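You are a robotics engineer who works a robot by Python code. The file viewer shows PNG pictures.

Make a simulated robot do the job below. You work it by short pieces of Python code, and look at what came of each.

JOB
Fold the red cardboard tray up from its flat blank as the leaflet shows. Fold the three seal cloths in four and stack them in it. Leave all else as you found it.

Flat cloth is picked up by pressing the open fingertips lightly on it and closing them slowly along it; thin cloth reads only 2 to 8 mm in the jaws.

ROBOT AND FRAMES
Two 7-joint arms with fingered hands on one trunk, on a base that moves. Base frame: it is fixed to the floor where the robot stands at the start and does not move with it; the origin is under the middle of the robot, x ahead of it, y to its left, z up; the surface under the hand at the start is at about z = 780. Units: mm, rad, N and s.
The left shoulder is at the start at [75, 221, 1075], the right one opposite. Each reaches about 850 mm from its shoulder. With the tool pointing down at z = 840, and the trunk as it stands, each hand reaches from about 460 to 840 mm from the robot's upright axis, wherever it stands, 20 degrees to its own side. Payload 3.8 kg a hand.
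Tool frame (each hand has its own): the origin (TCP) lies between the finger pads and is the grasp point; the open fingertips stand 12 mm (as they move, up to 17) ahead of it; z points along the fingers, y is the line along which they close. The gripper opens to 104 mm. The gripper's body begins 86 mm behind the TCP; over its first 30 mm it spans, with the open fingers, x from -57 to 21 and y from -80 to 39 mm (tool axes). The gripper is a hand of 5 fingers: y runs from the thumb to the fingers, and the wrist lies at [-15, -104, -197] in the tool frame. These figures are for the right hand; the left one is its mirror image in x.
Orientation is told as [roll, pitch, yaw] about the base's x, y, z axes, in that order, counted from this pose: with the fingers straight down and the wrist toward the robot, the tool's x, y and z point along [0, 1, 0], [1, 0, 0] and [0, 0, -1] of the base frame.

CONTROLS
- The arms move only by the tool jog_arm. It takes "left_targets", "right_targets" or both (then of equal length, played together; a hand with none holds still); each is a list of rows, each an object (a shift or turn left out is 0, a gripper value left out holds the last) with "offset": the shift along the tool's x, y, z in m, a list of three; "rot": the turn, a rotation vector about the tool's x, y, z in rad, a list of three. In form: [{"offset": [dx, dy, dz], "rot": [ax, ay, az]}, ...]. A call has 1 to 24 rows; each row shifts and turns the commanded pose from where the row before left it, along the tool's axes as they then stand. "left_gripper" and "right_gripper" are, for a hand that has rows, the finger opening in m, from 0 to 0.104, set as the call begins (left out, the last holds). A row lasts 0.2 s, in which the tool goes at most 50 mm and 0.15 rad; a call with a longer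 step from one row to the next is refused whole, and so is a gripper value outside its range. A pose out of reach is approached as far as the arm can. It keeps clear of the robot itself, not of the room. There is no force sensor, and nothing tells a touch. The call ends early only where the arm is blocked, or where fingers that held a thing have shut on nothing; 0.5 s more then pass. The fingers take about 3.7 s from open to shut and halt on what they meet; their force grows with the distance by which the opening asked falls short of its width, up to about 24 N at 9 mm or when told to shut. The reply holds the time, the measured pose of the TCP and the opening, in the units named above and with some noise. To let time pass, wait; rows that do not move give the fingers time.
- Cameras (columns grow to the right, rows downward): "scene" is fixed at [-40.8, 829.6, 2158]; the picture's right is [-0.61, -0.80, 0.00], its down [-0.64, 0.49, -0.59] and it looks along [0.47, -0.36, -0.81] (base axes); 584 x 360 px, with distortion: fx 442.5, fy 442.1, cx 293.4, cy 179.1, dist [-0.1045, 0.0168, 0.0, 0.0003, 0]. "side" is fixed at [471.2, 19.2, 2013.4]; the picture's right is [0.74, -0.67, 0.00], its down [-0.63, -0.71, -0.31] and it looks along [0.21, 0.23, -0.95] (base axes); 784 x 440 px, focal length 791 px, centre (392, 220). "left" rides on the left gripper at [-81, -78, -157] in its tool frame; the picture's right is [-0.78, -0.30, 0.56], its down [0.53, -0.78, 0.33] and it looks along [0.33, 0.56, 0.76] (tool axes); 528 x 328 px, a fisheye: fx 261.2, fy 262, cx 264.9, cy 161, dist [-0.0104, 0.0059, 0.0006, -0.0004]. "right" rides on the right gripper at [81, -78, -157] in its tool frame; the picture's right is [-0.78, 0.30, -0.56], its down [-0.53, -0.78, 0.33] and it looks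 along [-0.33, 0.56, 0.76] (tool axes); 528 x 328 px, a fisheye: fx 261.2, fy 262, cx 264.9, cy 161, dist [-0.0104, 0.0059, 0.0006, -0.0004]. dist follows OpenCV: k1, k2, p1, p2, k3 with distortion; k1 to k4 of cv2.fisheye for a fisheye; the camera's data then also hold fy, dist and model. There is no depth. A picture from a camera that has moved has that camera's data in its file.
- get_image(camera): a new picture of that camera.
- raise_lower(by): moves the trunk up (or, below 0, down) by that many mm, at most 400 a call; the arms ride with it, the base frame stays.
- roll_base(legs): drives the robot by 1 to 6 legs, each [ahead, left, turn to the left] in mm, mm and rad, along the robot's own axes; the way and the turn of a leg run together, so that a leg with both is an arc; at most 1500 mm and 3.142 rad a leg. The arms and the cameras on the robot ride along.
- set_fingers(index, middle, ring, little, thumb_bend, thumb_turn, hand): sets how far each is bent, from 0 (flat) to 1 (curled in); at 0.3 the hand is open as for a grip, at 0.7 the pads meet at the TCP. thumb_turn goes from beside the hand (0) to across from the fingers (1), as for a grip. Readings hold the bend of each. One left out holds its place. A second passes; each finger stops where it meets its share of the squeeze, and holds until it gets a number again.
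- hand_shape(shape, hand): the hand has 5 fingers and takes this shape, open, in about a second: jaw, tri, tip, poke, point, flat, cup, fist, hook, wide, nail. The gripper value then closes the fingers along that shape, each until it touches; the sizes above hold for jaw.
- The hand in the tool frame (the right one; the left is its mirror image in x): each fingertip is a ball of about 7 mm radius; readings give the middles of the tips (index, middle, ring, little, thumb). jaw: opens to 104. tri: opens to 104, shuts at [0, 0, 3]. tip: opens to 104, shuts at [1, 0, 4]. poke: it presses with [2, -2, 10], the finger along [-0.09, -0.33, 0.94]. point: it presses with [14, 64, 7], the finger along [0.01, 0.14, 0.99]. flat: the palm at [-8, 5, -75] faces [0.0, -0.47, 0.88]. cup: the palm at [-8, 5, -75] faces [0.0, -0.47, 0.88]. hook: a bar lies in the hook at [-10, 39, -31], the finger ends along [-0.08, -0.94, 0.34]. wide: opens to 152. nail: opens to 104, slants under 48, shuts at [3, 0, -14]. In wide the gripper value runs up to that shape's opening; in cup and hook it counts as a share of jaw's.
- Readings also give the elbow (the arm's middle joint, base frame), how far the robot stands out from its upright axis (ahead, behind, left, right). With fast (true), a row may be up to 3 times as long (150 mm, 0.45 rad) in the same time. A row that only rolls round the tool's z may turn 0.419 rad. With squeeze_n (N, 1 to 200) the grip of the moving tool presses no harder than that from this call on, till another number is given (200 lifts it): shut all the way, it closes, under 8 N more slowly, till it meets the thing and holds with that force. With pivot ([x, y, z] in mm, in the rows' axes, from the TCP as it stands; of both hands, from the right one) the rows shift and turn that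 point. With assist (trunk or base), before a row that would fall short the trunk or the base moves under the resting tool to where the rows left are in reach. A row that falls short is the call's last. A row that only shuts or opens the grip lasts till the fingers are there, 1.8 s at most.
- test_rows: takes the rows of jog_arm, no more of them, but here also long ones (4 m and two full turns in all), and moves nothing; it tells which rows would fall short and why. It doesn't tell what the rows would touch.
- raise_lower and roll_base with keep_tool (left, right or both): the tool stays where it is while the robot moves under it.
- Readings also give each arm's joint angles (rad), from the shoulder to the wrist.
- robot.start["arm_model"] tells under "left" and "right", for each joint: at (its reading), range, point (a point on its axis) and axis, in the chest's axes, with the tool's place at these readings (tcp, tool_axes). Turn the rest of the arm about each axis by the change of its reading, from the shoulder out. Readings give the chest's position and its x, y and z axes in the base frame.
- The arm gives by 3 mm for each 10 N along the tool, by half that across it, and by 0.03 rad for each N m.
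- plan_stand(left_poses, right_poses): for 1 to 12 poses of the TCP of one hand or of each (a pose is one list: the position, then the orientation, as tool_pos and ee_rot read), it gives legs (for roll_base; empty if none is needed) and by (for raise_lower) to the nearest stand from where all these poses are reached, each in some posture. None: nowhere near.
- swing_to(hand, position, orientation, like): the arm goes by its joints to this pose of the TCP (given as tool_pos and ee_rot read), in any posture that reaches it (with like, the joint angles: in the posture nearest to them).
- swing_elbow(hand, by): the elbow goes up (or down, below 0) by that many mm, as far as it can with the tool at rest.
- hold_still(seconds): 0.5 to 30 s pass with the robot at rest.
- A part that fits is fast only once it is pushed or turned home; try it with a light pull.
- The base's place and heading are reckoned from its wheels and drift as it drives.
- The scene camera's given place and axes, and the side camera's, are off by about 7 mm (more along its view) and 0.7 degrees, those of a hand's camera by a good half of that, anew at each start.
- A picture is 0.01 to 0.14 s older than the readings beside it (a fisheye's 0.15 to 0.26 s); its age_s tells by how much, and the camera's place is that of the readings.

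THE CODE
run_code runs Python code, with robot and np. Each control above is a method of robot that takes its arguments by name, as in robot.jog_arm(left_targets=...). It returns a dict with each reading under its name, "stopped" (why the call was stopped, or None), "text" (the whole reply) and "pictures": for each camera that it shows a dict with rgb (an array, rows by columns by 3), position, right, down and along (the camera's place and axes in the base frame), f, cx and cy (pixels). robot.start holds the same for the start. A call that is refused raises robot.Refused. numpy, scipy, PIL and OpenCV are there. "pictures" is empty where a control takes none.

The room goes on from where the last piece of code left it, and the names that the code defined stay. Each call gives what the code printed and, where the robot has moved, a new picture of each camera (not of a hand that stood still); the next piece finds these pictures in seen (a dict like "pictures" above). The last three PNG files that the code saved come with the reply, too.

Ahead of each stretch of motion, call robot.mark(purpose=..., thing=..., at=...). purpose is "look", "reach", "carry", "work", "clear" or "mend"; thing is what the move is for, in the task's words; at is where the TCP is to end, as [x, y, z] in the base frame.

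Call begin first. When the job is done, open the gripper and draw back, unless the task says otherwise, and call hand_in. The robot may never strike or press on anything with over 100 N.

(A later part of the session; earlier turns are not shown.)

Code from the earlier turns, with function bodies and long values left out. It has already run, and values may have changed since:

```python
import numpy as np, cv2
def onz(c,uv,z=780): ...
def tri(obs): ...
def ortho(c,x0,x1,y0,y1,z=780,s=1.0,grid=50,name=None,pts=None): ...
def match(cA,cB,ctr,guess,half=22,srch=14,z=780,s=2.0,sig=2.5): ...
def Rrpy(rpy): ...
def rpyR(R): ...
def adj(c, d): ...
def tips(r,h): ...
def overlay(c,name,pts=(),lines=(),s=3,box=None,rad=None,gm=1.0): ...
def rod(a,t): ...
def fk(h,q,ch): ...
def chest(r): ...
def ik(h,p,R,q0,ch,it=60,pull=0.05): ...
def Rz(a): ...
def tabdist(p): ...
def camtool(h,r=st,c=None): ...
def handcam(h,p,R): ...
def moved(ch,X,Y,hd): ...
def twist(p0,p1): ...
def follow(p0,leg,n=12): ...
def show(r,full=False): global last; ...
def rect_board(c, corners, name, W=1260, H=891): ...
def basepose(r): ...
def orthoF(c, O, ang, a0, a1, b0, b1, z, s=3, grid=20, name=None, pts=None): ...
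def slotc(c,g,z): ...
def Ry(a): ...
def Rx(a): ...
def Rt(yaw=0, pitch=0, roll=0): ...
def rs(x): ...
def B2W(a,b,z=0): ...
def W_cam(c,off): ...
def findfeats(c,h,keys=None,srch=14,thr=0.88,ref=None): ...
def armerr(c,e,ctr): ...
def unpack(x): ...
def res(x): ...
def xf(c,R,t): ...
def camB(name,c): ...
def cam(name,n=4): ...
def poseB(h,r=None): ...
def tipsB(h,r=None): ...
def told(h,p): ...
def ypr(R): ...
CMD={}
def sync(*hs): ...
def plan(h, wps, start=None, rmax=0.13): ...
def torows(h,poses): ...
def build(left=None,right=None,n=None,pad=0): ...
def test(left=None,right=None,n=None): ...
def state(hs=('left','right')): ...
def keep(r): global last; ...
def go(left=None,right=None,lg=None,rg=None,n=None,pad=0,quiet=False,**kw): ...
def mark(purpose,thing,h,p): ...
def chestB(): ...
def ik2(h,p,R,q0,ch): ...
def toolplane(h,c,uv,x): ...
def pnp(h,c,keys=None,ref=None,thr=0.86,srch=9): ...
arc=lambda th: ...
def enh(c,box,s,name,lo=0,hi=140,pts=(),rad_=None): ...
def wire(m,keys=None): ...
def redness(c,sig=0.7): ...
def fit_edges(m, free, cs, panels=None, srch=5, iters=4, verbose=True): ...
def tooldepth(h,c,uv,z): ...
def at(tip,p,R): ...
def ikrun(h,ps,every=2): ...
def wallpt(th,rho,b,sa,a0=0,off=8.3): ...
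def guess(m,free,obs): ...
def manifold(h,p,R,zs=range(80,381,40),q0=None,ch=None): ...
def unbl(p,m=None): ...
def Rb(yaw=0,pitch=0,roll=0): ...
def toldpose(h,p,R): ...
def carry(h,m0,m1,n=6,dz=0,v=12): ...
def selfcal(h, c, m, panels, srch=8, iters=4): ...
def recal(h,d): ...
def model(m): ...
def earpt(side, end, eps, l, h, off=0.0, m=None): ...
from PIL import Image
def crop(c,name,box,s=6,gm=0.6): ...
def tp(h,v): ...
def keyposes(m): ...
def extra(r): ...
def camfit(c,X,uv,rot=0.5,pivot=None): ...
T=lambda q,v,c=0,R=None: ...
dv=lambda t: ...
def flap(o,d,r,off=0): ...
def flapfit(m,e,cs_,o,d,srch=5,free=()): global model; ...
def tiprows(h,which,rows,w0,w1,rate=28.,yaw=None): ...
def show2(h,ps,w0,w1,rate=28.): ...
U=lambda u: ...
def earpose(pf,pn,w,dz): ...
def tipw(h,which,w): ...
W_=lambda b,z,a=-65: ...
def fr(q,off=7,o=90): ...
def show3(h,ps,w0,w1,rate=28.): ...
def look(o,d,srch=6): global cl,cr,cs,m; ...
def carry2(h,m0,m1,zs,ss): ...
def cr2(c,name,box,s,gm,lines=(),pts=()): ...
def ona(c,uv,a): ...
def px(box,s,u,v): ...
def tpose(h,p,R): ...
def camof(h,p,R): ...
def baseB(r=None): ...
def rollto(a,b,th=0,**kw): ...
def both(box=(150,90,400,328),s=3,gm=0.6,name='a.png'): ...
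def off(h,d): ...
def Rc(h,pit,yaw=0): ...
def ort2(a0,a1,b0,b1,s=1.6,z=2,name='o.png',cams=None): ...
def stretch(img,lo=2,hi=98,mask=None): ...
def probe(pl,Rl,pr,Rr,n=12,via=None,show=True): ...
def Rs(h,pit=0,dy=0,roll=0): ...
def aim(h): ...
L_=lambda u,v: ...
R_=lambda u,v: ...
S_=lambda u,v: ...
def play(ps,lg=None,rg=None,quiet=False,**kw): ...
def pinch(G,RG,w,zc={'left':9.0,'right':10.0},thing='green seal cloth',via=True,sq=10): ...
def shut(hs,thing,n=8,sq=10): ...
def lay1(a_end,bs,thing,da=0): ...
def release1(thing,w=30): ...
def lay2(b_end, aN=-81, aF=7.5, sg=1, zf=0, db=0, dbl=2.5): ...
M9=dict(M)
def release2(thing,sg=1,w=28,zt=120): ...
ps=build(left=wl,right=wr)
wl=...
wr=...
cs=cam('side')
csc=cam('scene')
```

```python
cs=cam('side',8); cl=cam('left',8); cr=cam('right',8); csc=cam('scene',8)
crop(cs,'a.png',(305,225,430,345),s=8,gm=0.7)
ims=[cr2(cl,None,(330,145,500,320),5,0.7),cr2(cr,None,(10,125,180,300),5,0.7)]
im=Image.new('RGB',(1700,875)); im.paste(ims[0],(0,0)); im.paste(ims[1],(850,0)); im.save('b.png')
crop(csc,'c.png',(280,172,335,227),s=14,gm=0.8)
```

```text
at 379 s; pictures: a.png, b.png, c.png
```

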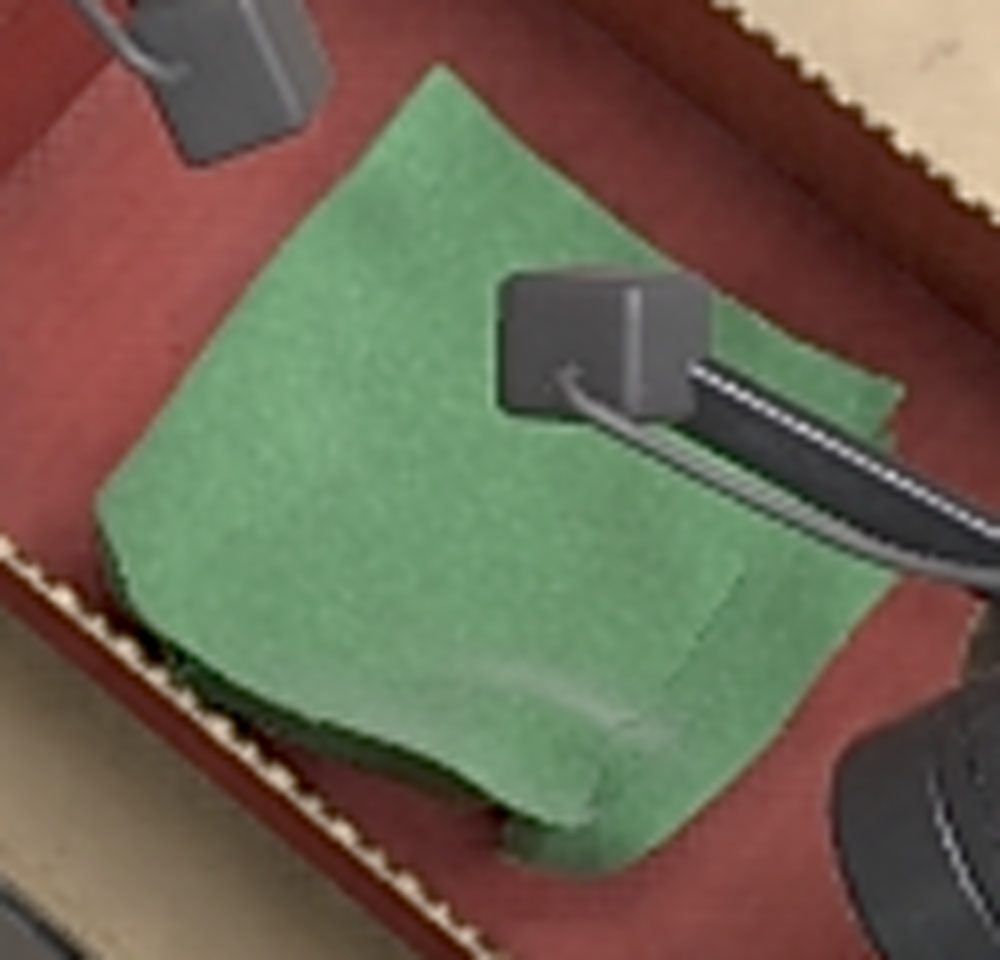

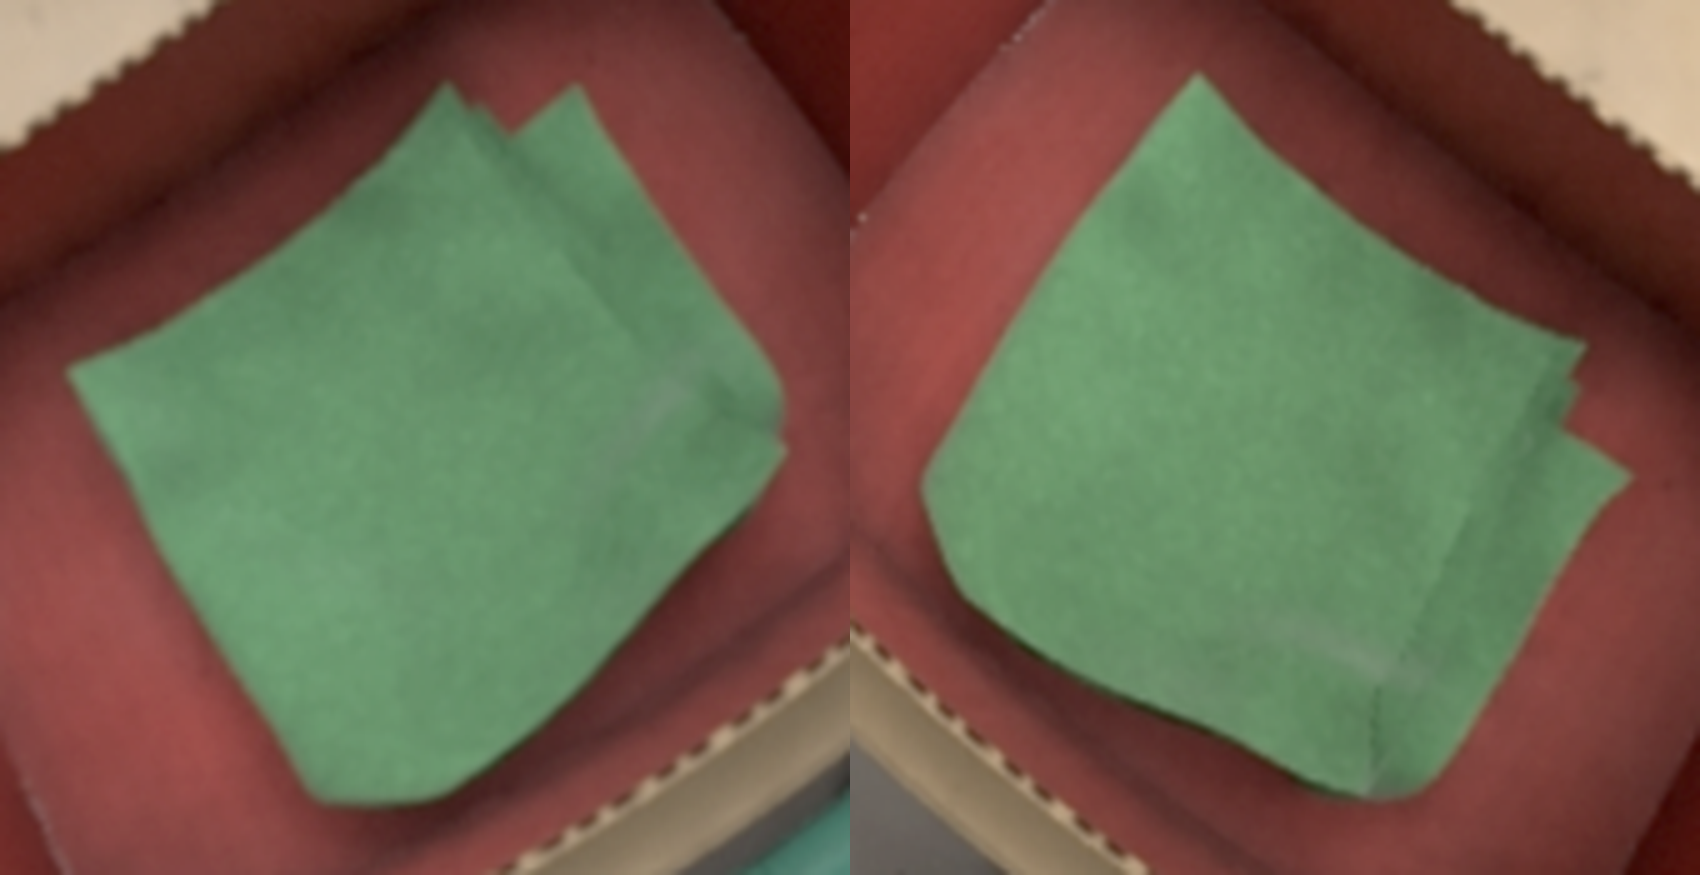

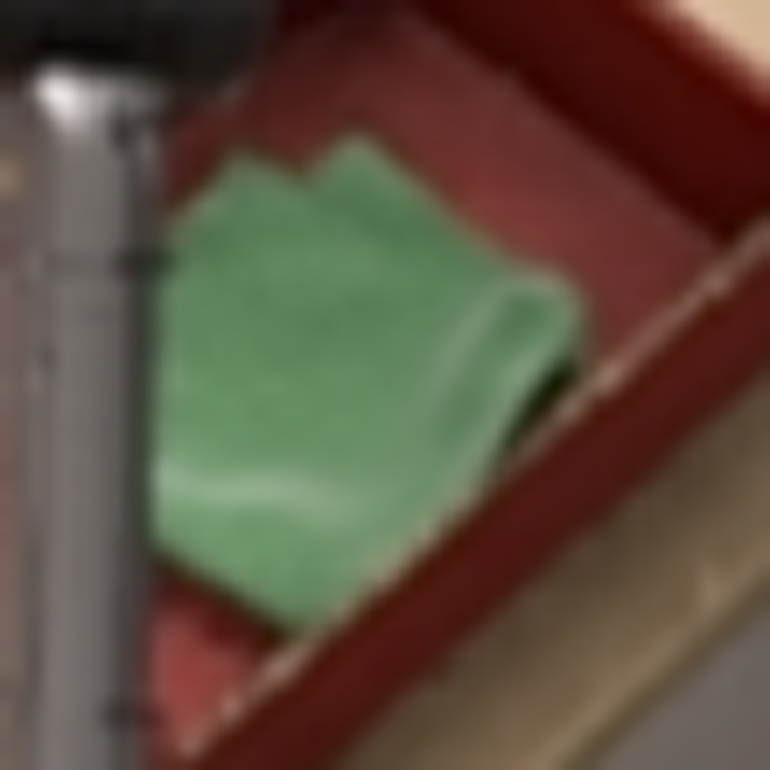

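```python
S_=lambda u,v:(cs,px((305,225,430,345),8,u,v)); L_=lambda u,v:(cl,px((330,145,500,320),5,u,v)); R_=lambda u,v:(cr,px((10,125,180,300),5,u-850,v)); C_=lambda u,v:(csc,px((280,172,335,227),14,u,v))
for n,o in dict(topNear=[S_(590,822),L_(785,452),R_(1372,795)],nearL=[S_(97,497),L_(315,797),R_(922,487)],farL=[S_(441,65),L_(68,372),R_(1199,72)],topFar=[S_(903,387),L_(447,82),R_(1586,345),C_(240,152)],botFar=[L_(577,85),R_(1631,476),C_(360,135)],nearL2=[S_(135,610),L_(440,797),R_(962,590)]).items():
    p,e=tri(o); print(n,np.round(p,1),np.round(e,1))
print(onz(*S_(497,852),4), onz(*S_(610,872),15))
```

```text
topNear [ -71.5 -103.5   30.9] [2.1 3.5 2.4]
nearL [-78.8  16.4  13.1] [1.5 1.7 2.6]
farL [35.5 20.4 15.9] [0.6 0.4 0.5]
topFar [ 42.8 -94.3   6.8] [0.4 1.3 1.  0.4]
botFar [  22.  -120.2    7.5] [1.9 0.8 0.4]
nearL2 [-91.4  -6.3  18.2] [1.1 1.2 1.4]
[-80.45037904 -89.60237772   4.        ] [ -71.14672463 -110.65254776   15.        ]
at 379 s; pictures: none, as the robot has not moved
```

```python
PT=np.array([-14,64,7.])
Rp=Rt(-89,17,0)
print(np.round(Rp@np.array([-0.01,0.14,0.99]),2), np.round(Rp@PT,1))
for rl in (-3,3): print(rl,np.round(Rt(-89,17,rl)@np.array([-0.01,0.14,0.99]),2))
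def ptp(p,R): return np.array(p,float)-R@PT
wl=[(np.array([0,30,150.]),Rt(-45,5,0),18,20),(ptp([-84,-68,105],Rp),Rp,16)]
wr=[(np.array([45,-235,150.]),Rc('right',0),14)]
test(left=wl+[(ptp([-88,-72,6],Rp),Rp,20),(ptp([-88,-128,6],Rp),Rp,20)],right=wr)
```

```text
[-0.01  0.16 -0.99] [-13.  -59.4 -25.4]
-3 [-0.06  0.15 -0.99]
3 [ 0.04  0.16 -0.99]
20 rows: every row is in reach
left fingertips at the last pose, as now bent (base frame): [[618.0, 191.0, 800.0], [635.0, 196.0, 801.0], [651.0, 197.0, 804.0], [667.0, 194.0, 816.0], [616.0, 233.0, 814.0]]
right fingertips at the last pose, as now bent (base frame): [[793.0, 88.0, 929.0], [797.0, 72.0, 929.0], [801.0, 55.0, 931.0], [808.0, 42.0, 942.0], [753.0, 72.0, 930.0]]
at 379 s; pictures: scene, side
```

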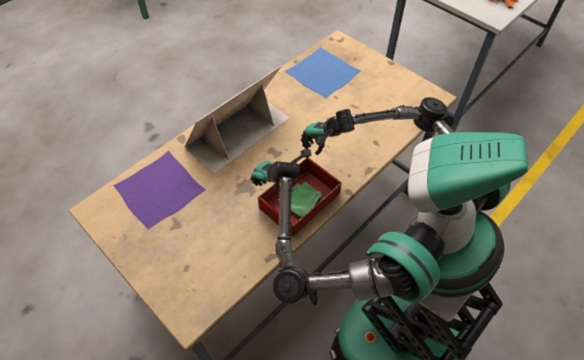

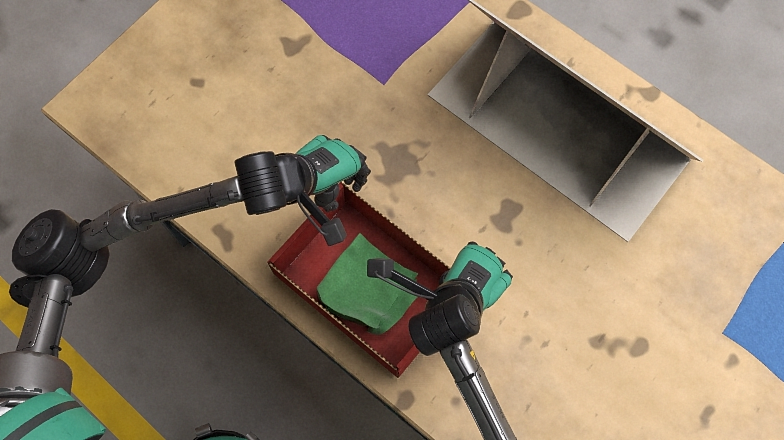

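```python
Rp=Rt(-89,17,-2)
wl=[(np.array([0,30,150.]),Rt(-45,5,-2),18,20),(ptp([-80,-66,108],Rp),Rp,16,12),(ptp([-85,-70,62],Rp),Rp,12)]
mark('mend','green seal cloth',h='left',p=wl[-1][0])
r=keep(robot.hand_shape(shape='point',hand='left')); state(('left',))
go(left=wl,right=wr,pad=1)
cl=cam('left'); cr=cam('right'); cs=cam('side'); csc=cam('scene')
tp=tipsB('left')
overlay(cl,'a.png',pts=[tp[0],np.array([-80,-90,4.]),np.array([-88,-72,4.])],lines=wire(M9),s=3,gm=0.7,box=(130,60,480,328))
overlay(cr,'b.png',pts=[tp[0],np.array([-80,-90,4.]),np.array([-88,-72,4.])],lines=wire(M9),s=4,gm=0.7,box=(0,60,220,300))
crop(cs,'c.png',(250,170,480,400),s=4,gm=0.8)
```

```text
left p [ 34.9  48.8 149.8] ypr [-4.4  0.1 -2.9] err [-0.1  0.8 -0.2] [0.1 0.1 0.1] w 0.0 q [ 1.25  0.76 -0.74  1.85  0.88 -1.55  0.68]
   tips [[98.1, 29.4, 151.0], [29.7, 62.7, 205.5], [27.5, 78.6, 205.9], [28.2, 90.4, 209.5], [73.8, 28.5, 175.0]]
left p [-71.4 -10.2  86.4] ypr [-89.1  16.9  -2. ] err [ 0.4  0.3 -0.5] [-0.1  0.  -0.1] w 95.9 q [ 1.26  0.65 -0.86  1.77  1.43 -1.71 -0.59]
   tips [[-84.2, -70.8, 69.2], [-58.9, -20.8, 143.3], [-43.9, -18.1, 148.2], [-31.3, -19.8, 152.6], [-88.3, -48.4, 104.4]]
right p [  44.9 -234.7  149.6] ypr [4.5 0.  3. ] err [-0.1  0.3 -0.4] [-0. -0. -0.] w 29.2 q [ 1.72  0.71 -1.32  1.73  1.05 -1.35  0.96]
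   tips [[65.3, -227.1, 146.9], [67.4, -243.7, 145.5], [68.0, -260.5, 147.7], [72.2, -274.6, 159.8], [23.0, -235.7, 146.7]]
at 385 s; pictures: scene, right, left, side, a.png, b.png, c.png
```

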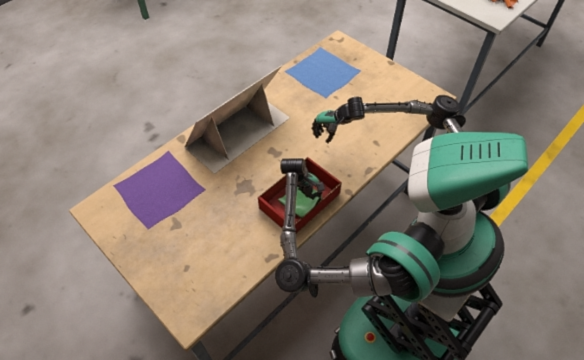

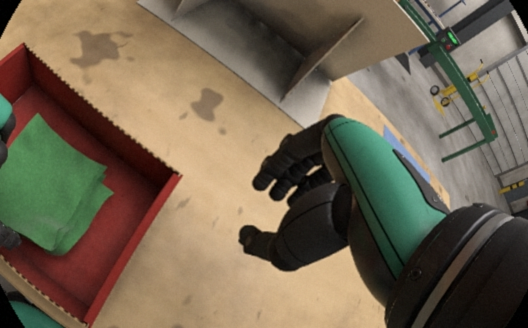

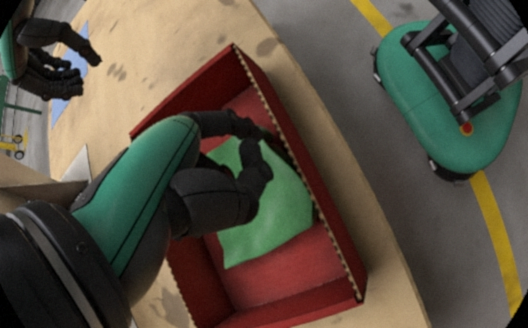

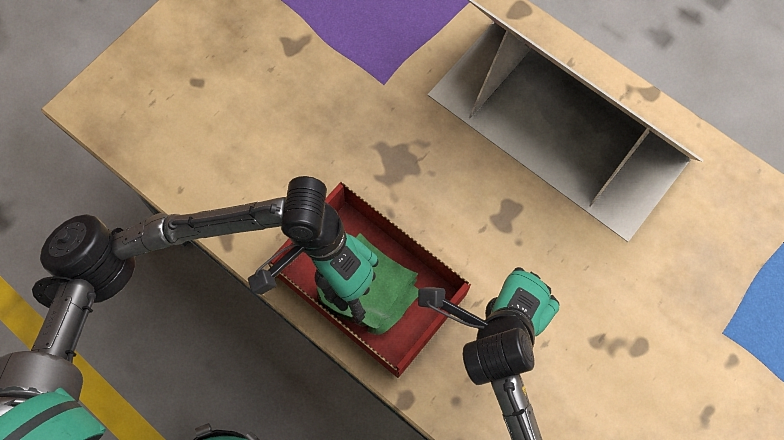

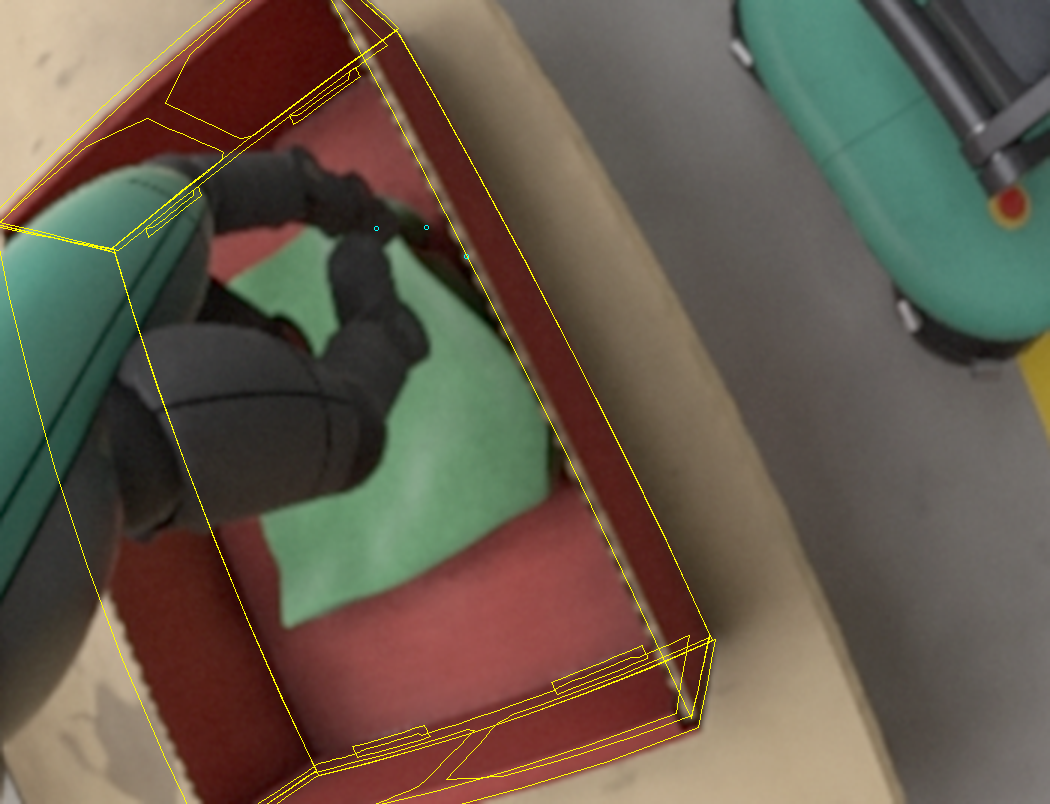

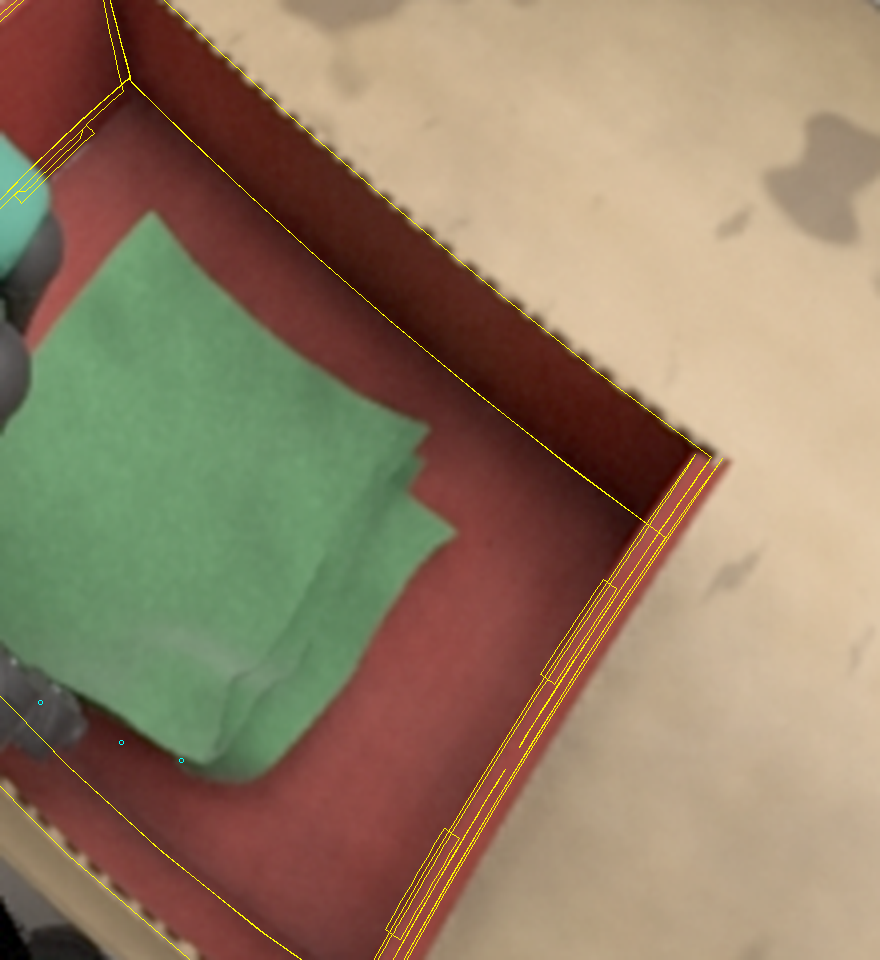

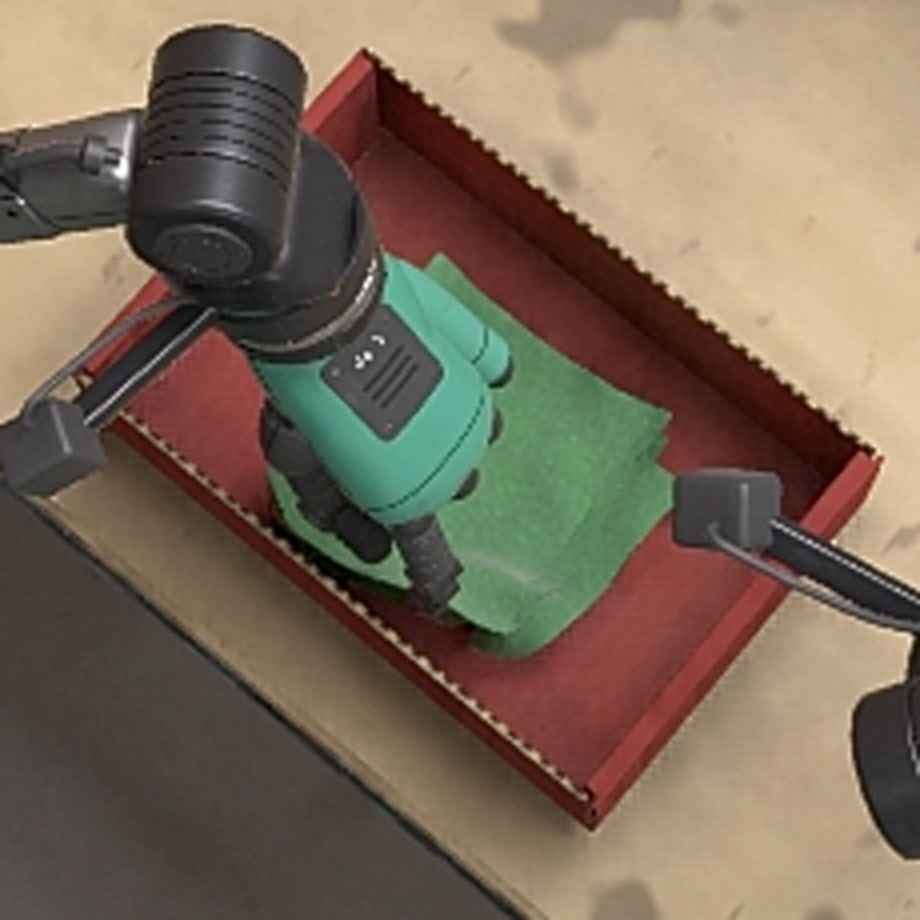

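```python
wl=[(ptp([-88,-71,32],Rp),Rp,12),(ptp([-88,-70,8],Rp),Rp,8,3),(ptp([-80,-77,6],Rp),Rp,5,3),(ptp([-81,-96,6],Rp),Rp,6,5),(ptp([-87,-118,6.5],Rp),Rp,7,4),(ptp([-88,-127,9],Rp),Rp,6)]
mark('mend','green seal cloth',h='left',p=wl[-1][0])
go(left=wl,pad=1)
cl=cam('left'); cr=cam('right'); cs=cam('side'); csc=cam('scene')
crop(cl,'a.png',(130,60,480,328),s=3,gm=0.7)
crop(cr,'b.png',(0,100,160,300),s=5,gm=0.7)
crop(cs,'c.png',(250,170,480,400),s=4,gm=0.8)
```

```text
left p [-74.3 -67.6  32.9] ypr [-89.1  16.9  -2. ] err [ 0.5 -0.2 -1. ] [-0.1  0.  -0.1] w 95.9 q [ 1.2   0.52 -0.95  1.72  1.3  -1.62 -0.55]
   tips [[-87.0, -128.2, 15.7], [-61.8, -78.2, 89.8], [-46.8, -75.5, 94.7], [-34.2, -77.2, 99.1], [-91.1, -105.8, 50.9]]
at 388 s; pictures: scene, left, side, a.png, b.png, c.png
```

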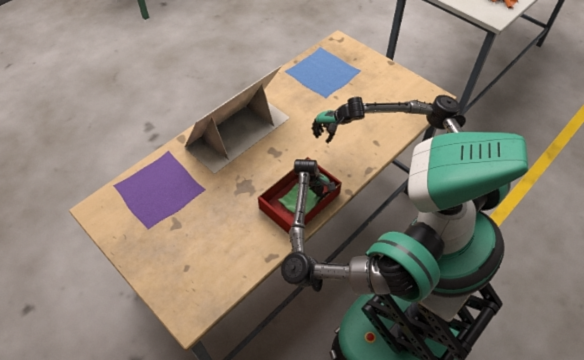

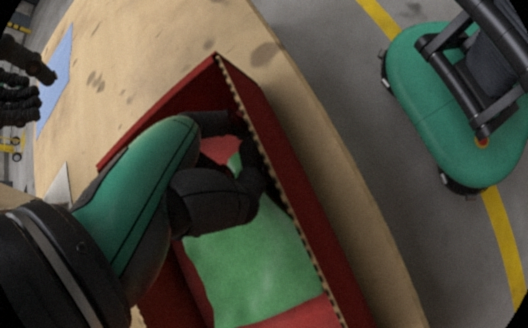

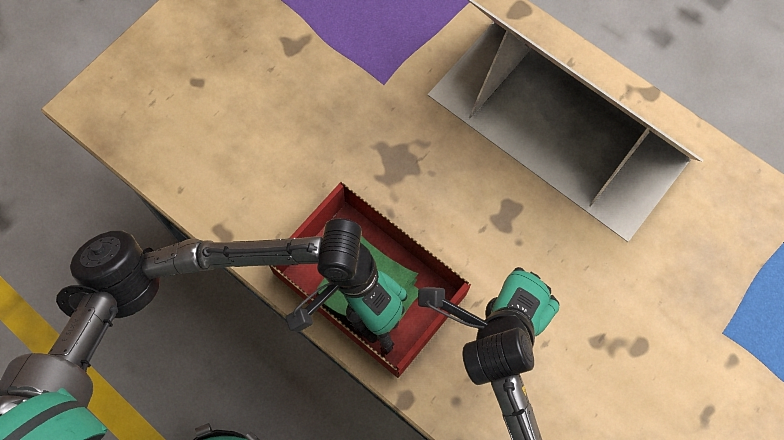

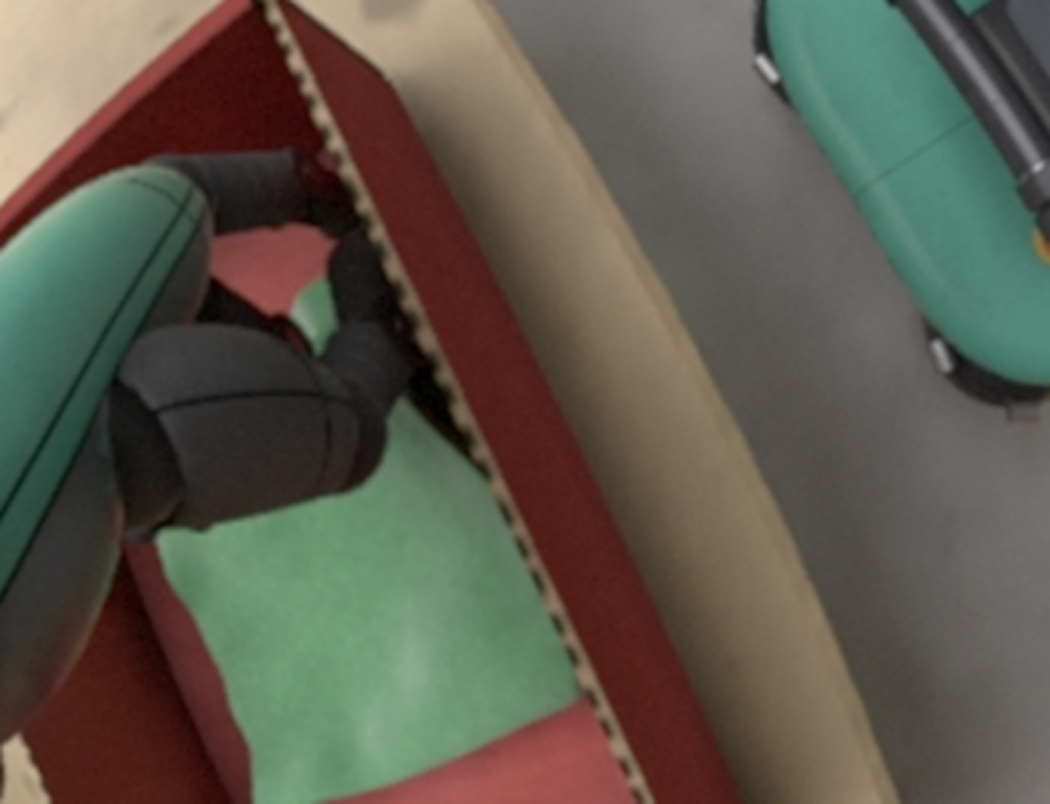

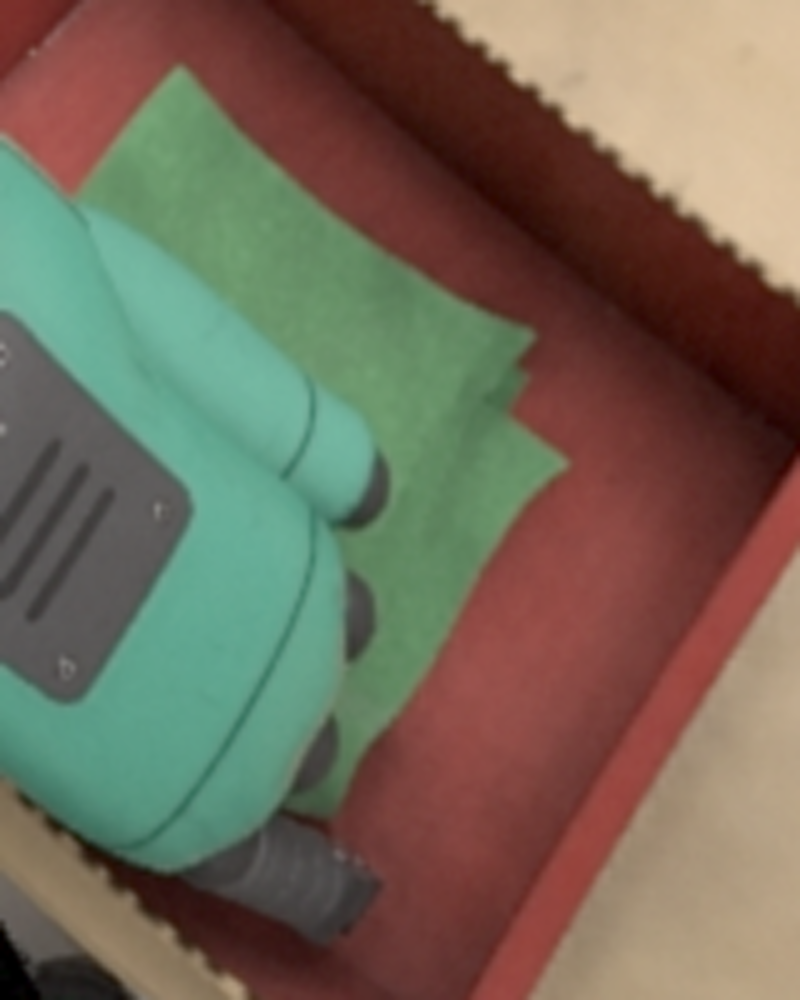

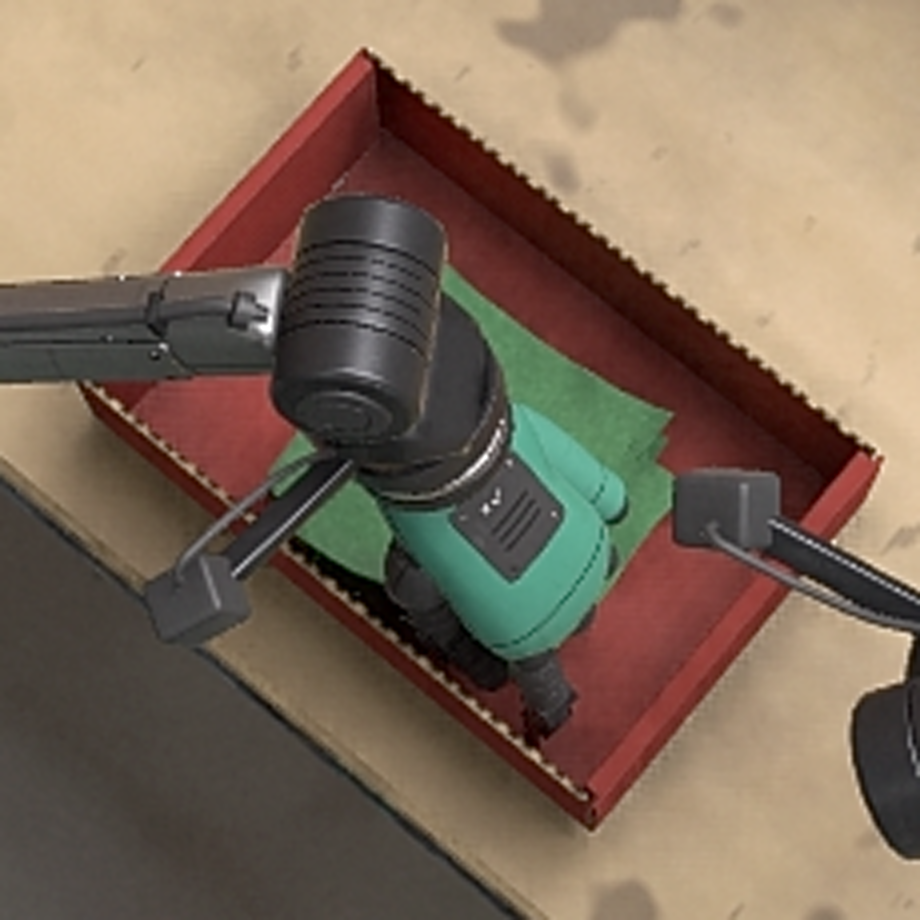

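```python
wl=[(ptp([-84,-124,50],Rp),Rp,14,15),(ptp([-75,-105,112],Rp),Rt(-86,12,-2),18,20)]
mark('clear','green seal cloth',h='left',p=wl[-1][0])
go(left=wl,pad=1)
cl=cam('left'); cr=cam('right'); cs=cam('side'); csc=cam('scene')
crop(cl,'a.png',(170,100,400,328),s=4,gm=0.6)
crop(cr,'b.png',(0,100,160,300),s=5,gm=0.7)
crop(cs,'c.png',(280,200,450,380),s=5,gm=0.7)
```

```text
left p [-61.9 -45.5 136.7] ypr [-86.1  12.2  -1.9] err [-0.1 -0.1 -0.2] [ 0.2 -0.1 -0.2] w 95.9 q [ 1.34  0.56 -0.82  1.71  1.47 -1.73 -0.49]
   tips [[-71.4, -107.9, 124.4], [-49.4, -50.8, 194.3], [-34.5, -47.0, 199.1], [-21.9, -47.6, 203.6], [-76.9, -83.0, 157.7]]
at 390 s; pictures: scene, left, side, a.png, b.png, c.png
```

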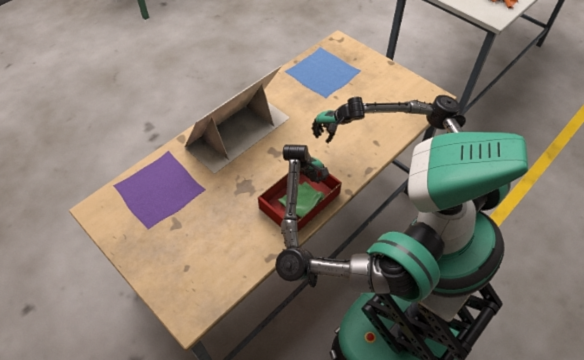

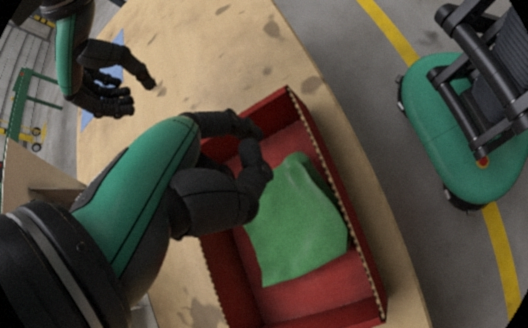

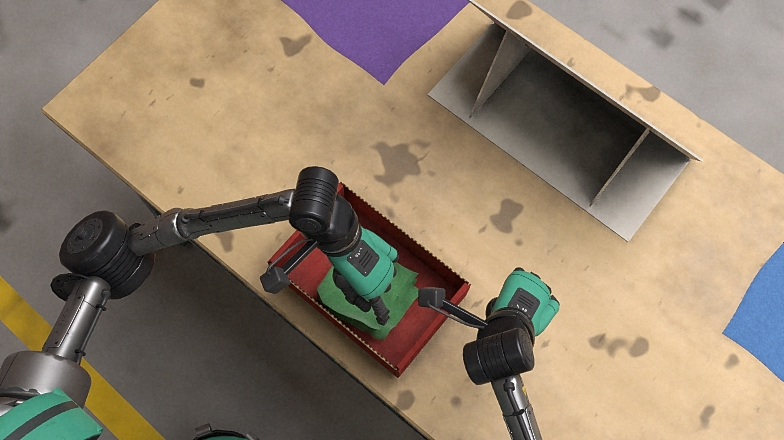

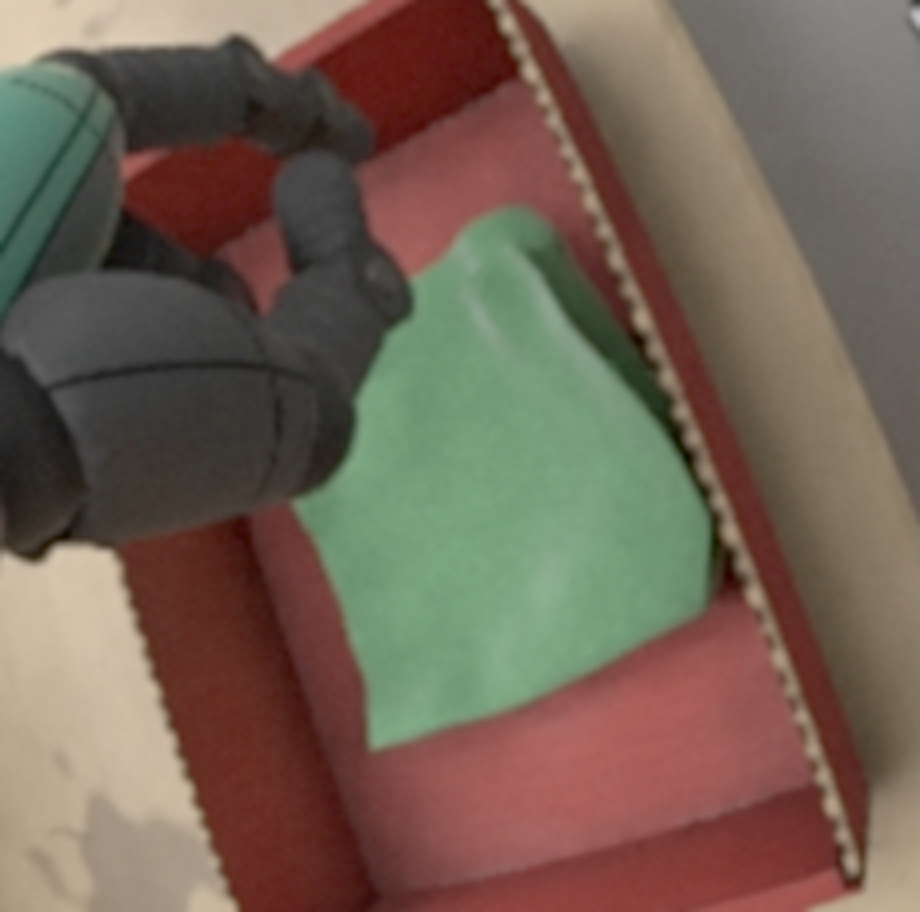

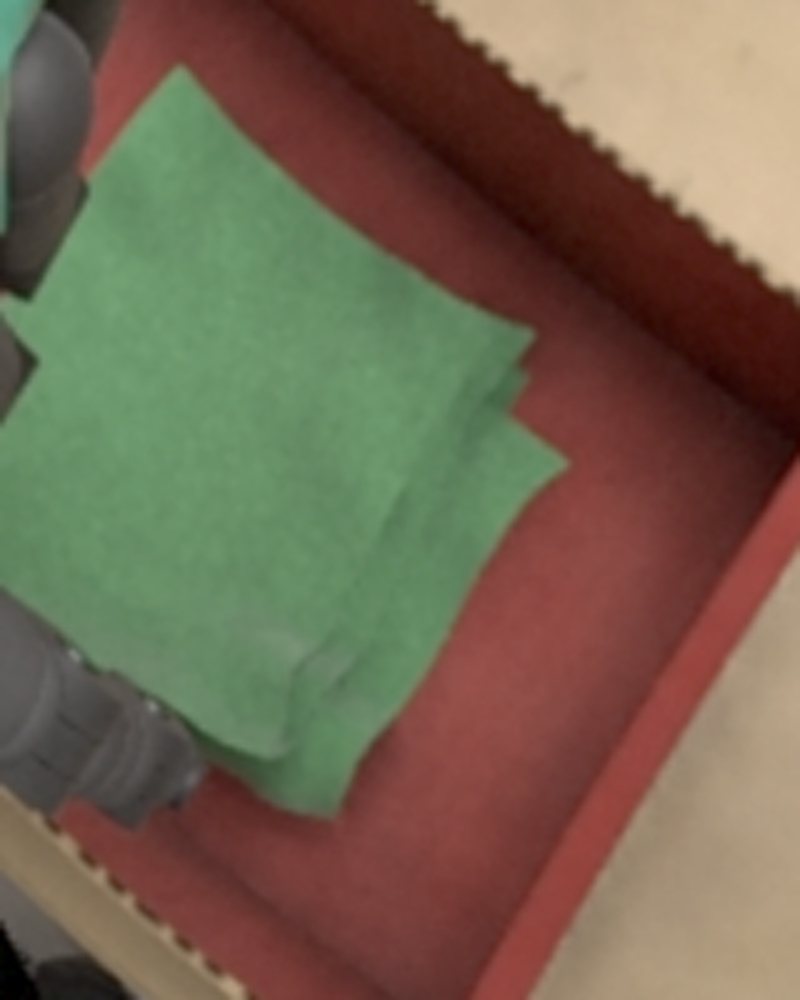

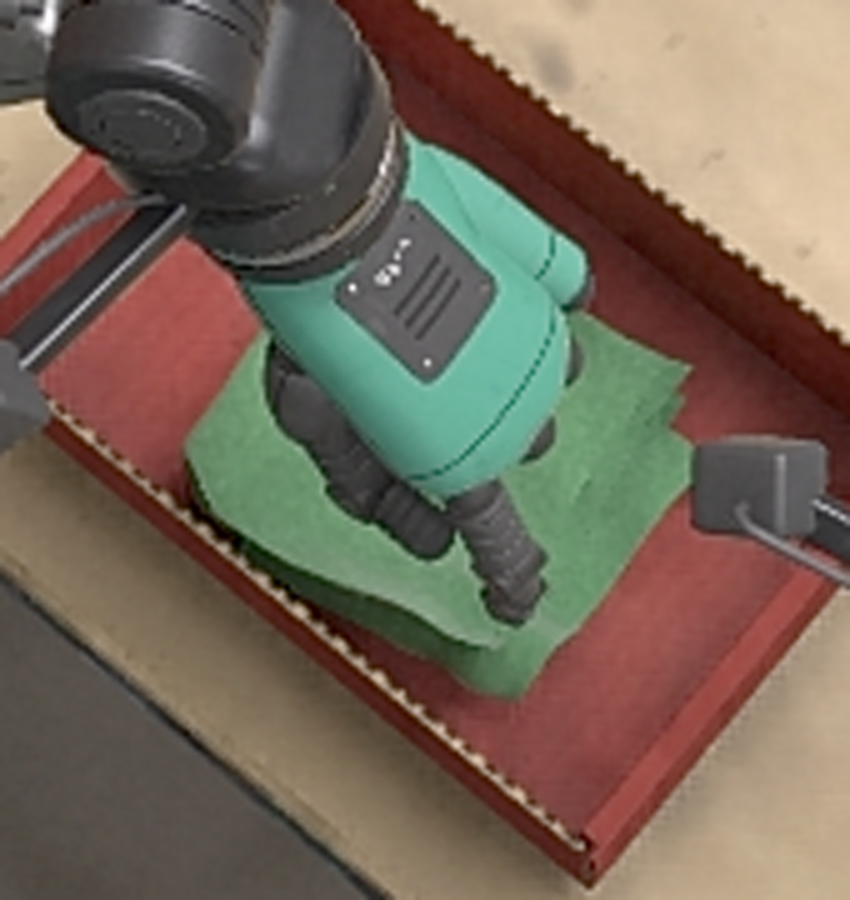

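```python
L_=lambda u,v:(cl,px((170,100,400,328),4,u,v)); R_=lambda u,v:(cr,px((0,100,160,300),5,u,v)); S_=lambda u,v:(cs,px((280,200,450,380),5,u,v))
print(tri([L_(515,248),R_(283,755),S_(500,647)]))
print(tri([L_(530,208),R_(335,818),S_(518,695)]))
ortho(csc,-160,620,60,620,z=1,s=1.3,name='a.png')
ortho(cs,-160,620,60,620,z=1,s=1.3,name='b.png')
print(last['text'] if isinstance(last,dict) else type(last))
```

```text
(array([ -69.58786061, -105.14510247,   19.55995074]), [0.8946075628403252, 0.9852340894920268, 1.442005770137779])
(array([ -75.65750217, -118.57917994,    5.91819141]), [1.092109077999173, 0.9968633804962945, 1.5055102515498429])
clock: 390.1
left_tool_pos: [629.1, 236.5, 916.1]
left_ee_rot: [-0.033, 0.213, -1.325]
left_gripper_width: 95.9
left_shape: point
left_bend: [0.29, 1.0, 1.0, 1.0, 0.99, 0.87]
left_fingertips: [[-13.7, 62.8, -0.6], [10.3, -6.2, -58.0], [25.2, -10.0, -62.5], [37.6, -9.5, -67.7], [-18.4, 31.1, -27.6]]
left_joint angles: [1.342, 0.555, -0.815, 1.714, 1.47, -1.731, -0.489]
left_elbow: [401.0, 474.0, 977.9]
right_tool_pos: [774.9, 77.1, 931.7]
right_ee_rot: [0.05, 0.0, 0.255]
right_gripper_width: 29.2
right_shape: jaw
right_bend: [0.59, 0.59, 0.6, 0.59, 0.58, 1.0]
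right_fingertips: [[5.8, 20.9, 3.0], [-11.0, 21.7, 3.6], [-27.6, 21.0, 0.5], [-41.4, 24.1, -12.3], [0.5, -21.9, 3.0]]
right_joint angles: [1.719, 0.71, -1.318, 1.731, 1.051, -1.349, 0.955]
right_elbow: [532.0, -261.1, 1061.8]
left joints allow a turn about the tool's z of: [2.269, -2.967]
trunk travel left (down, up): [-160.0, 296.0]
robot x, y, heading: [152.0, 69.5, 0.187]
stands out: [670.0, 380.0, 440.0, 460.0]
chest position: [188.9, 73.3, 1083.1]
chest axes: [[0.9581, 0.174, -0.2276], [-0.1787, 0.9839, 0.0], [0.224, 0.0406, 0.9737]]
at 390 s; pictures: a.png, b.png
```

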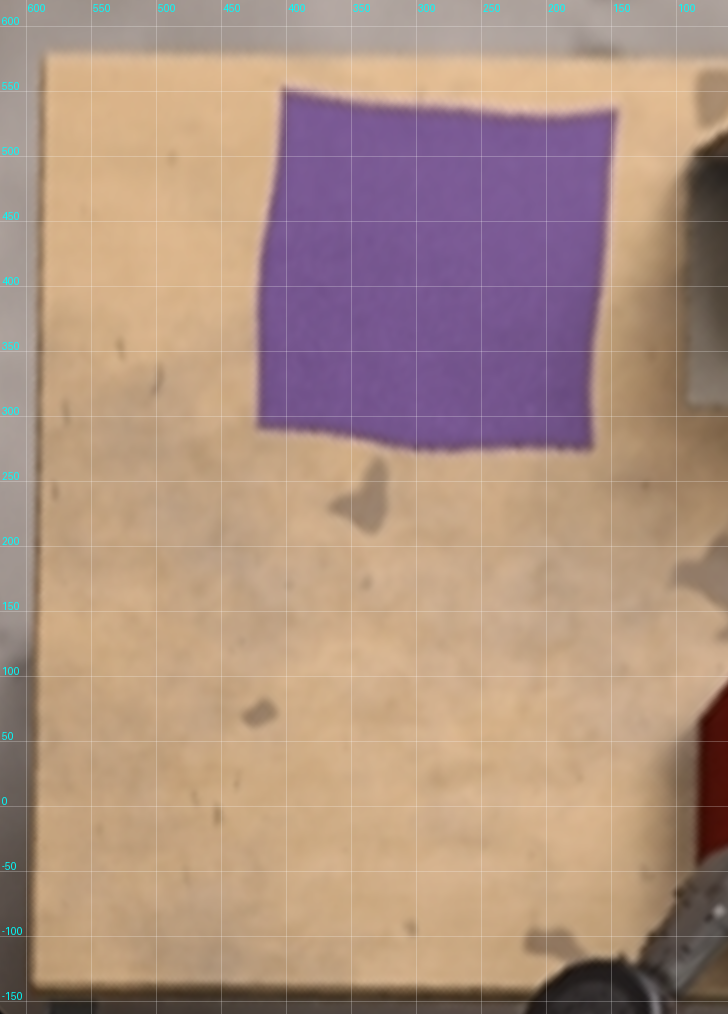

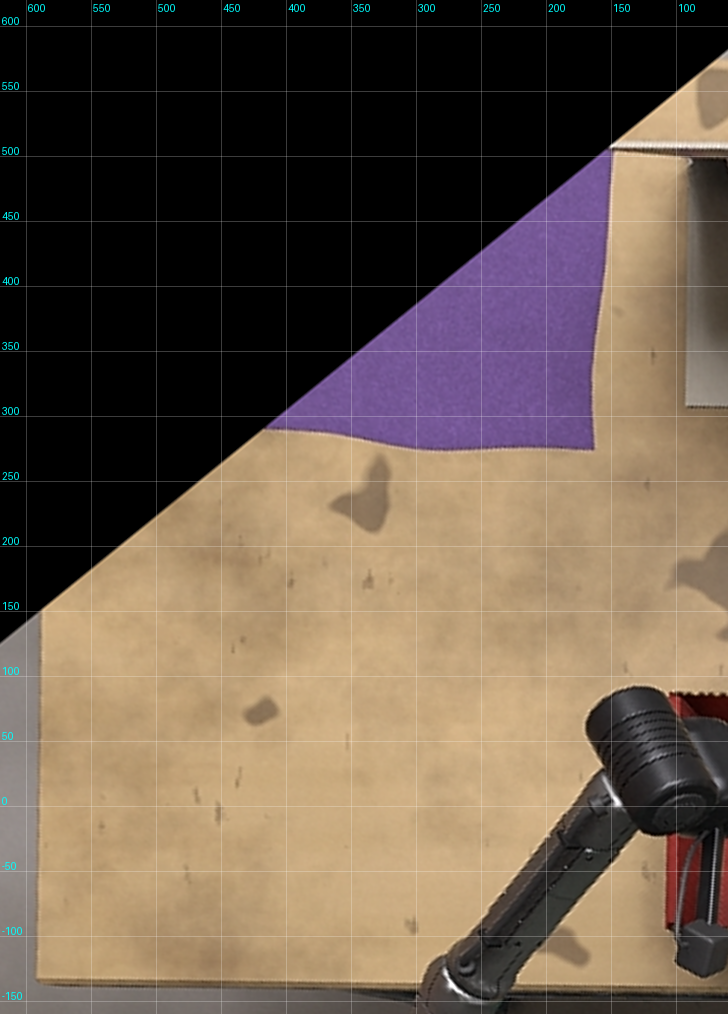

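```python
b0=np.array(baseB()); print(b0)
def rel(p,stand):
    # B point as it would lie relative to the present base, if the base stood at stand (heading 0)
    b0=np.array(baseB()); d=np.array(p,float)-[stand[0],stand[1],0]
    return Rz(b0[2])@d+[b0[0],b0[1],0]
ST=(-465,292)
for pit in (6,):
    wl=[(np.array([60,-20,140.]),Rc('left',0),30),(rel([285,396,30],ST),Rc('left',pit),30),(rel([285,396,10],ST),Rc('left',pit),30)]
    wr=[(rel([272,189,30],ST),Rc('right',pit),30),(rel([272,189,10],ST),Rc('right',pit),30)]
    test(left=wl,right=wr)
wl=[(np.array([60,-20,140.]),Rc('left',0),30),(rel([275,396,10],ST),Rc('left',0),30),(rel([265,396,145],ST),Rc('left',0),40)]
wr=[(rel([275,189,10],ST),Rc('right',0),30),(rel([265,189,145],ST),Rc('right',0),40)]
test(left=wl,right=wr)
```

```text
[-5.68181706e+02 -1.24727577e+02  8.50050606e-03]
18 rows: every row is in reach
left fingertips at the last pose, as now bent (base frame): [[926.0, 303.0, 784.0], [860.0, 323.0, 847.0], [856.0, 338.0, 851.0], [856.0, 350.0, 855.0], [898.0, 297.0, 814.0]]
right fingertips at the last pose, as now bent (base frame): [[913.0, 124.0, 786.0], [918.0, 108.0, 786.0], [922.0, 91.0, 788.0], [930.0, 78.0, 799.0], [874.0, 107.0, 791.0]]
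21 rows: every row is in reach
left fingertips at the last pose, as now bent (base frame): [[907.0, 299.0, 925.0], [835.0, 319.0, 982.0], [830.0, 333.0, 985.0], [829.0, 346.0, 990.0], [875.0, 293.0, 952.0]]
right fingertips at the last pose, as now bent (base frame): [[907.0, 122.0, 923.0], [911.0, 106.0, 923.0], [916.0, 89.0, 925.0], [922.0, 76.0, 937.0], [867.0, 106.0, 924.0]]
at 390 s; pictures: scene, side
```

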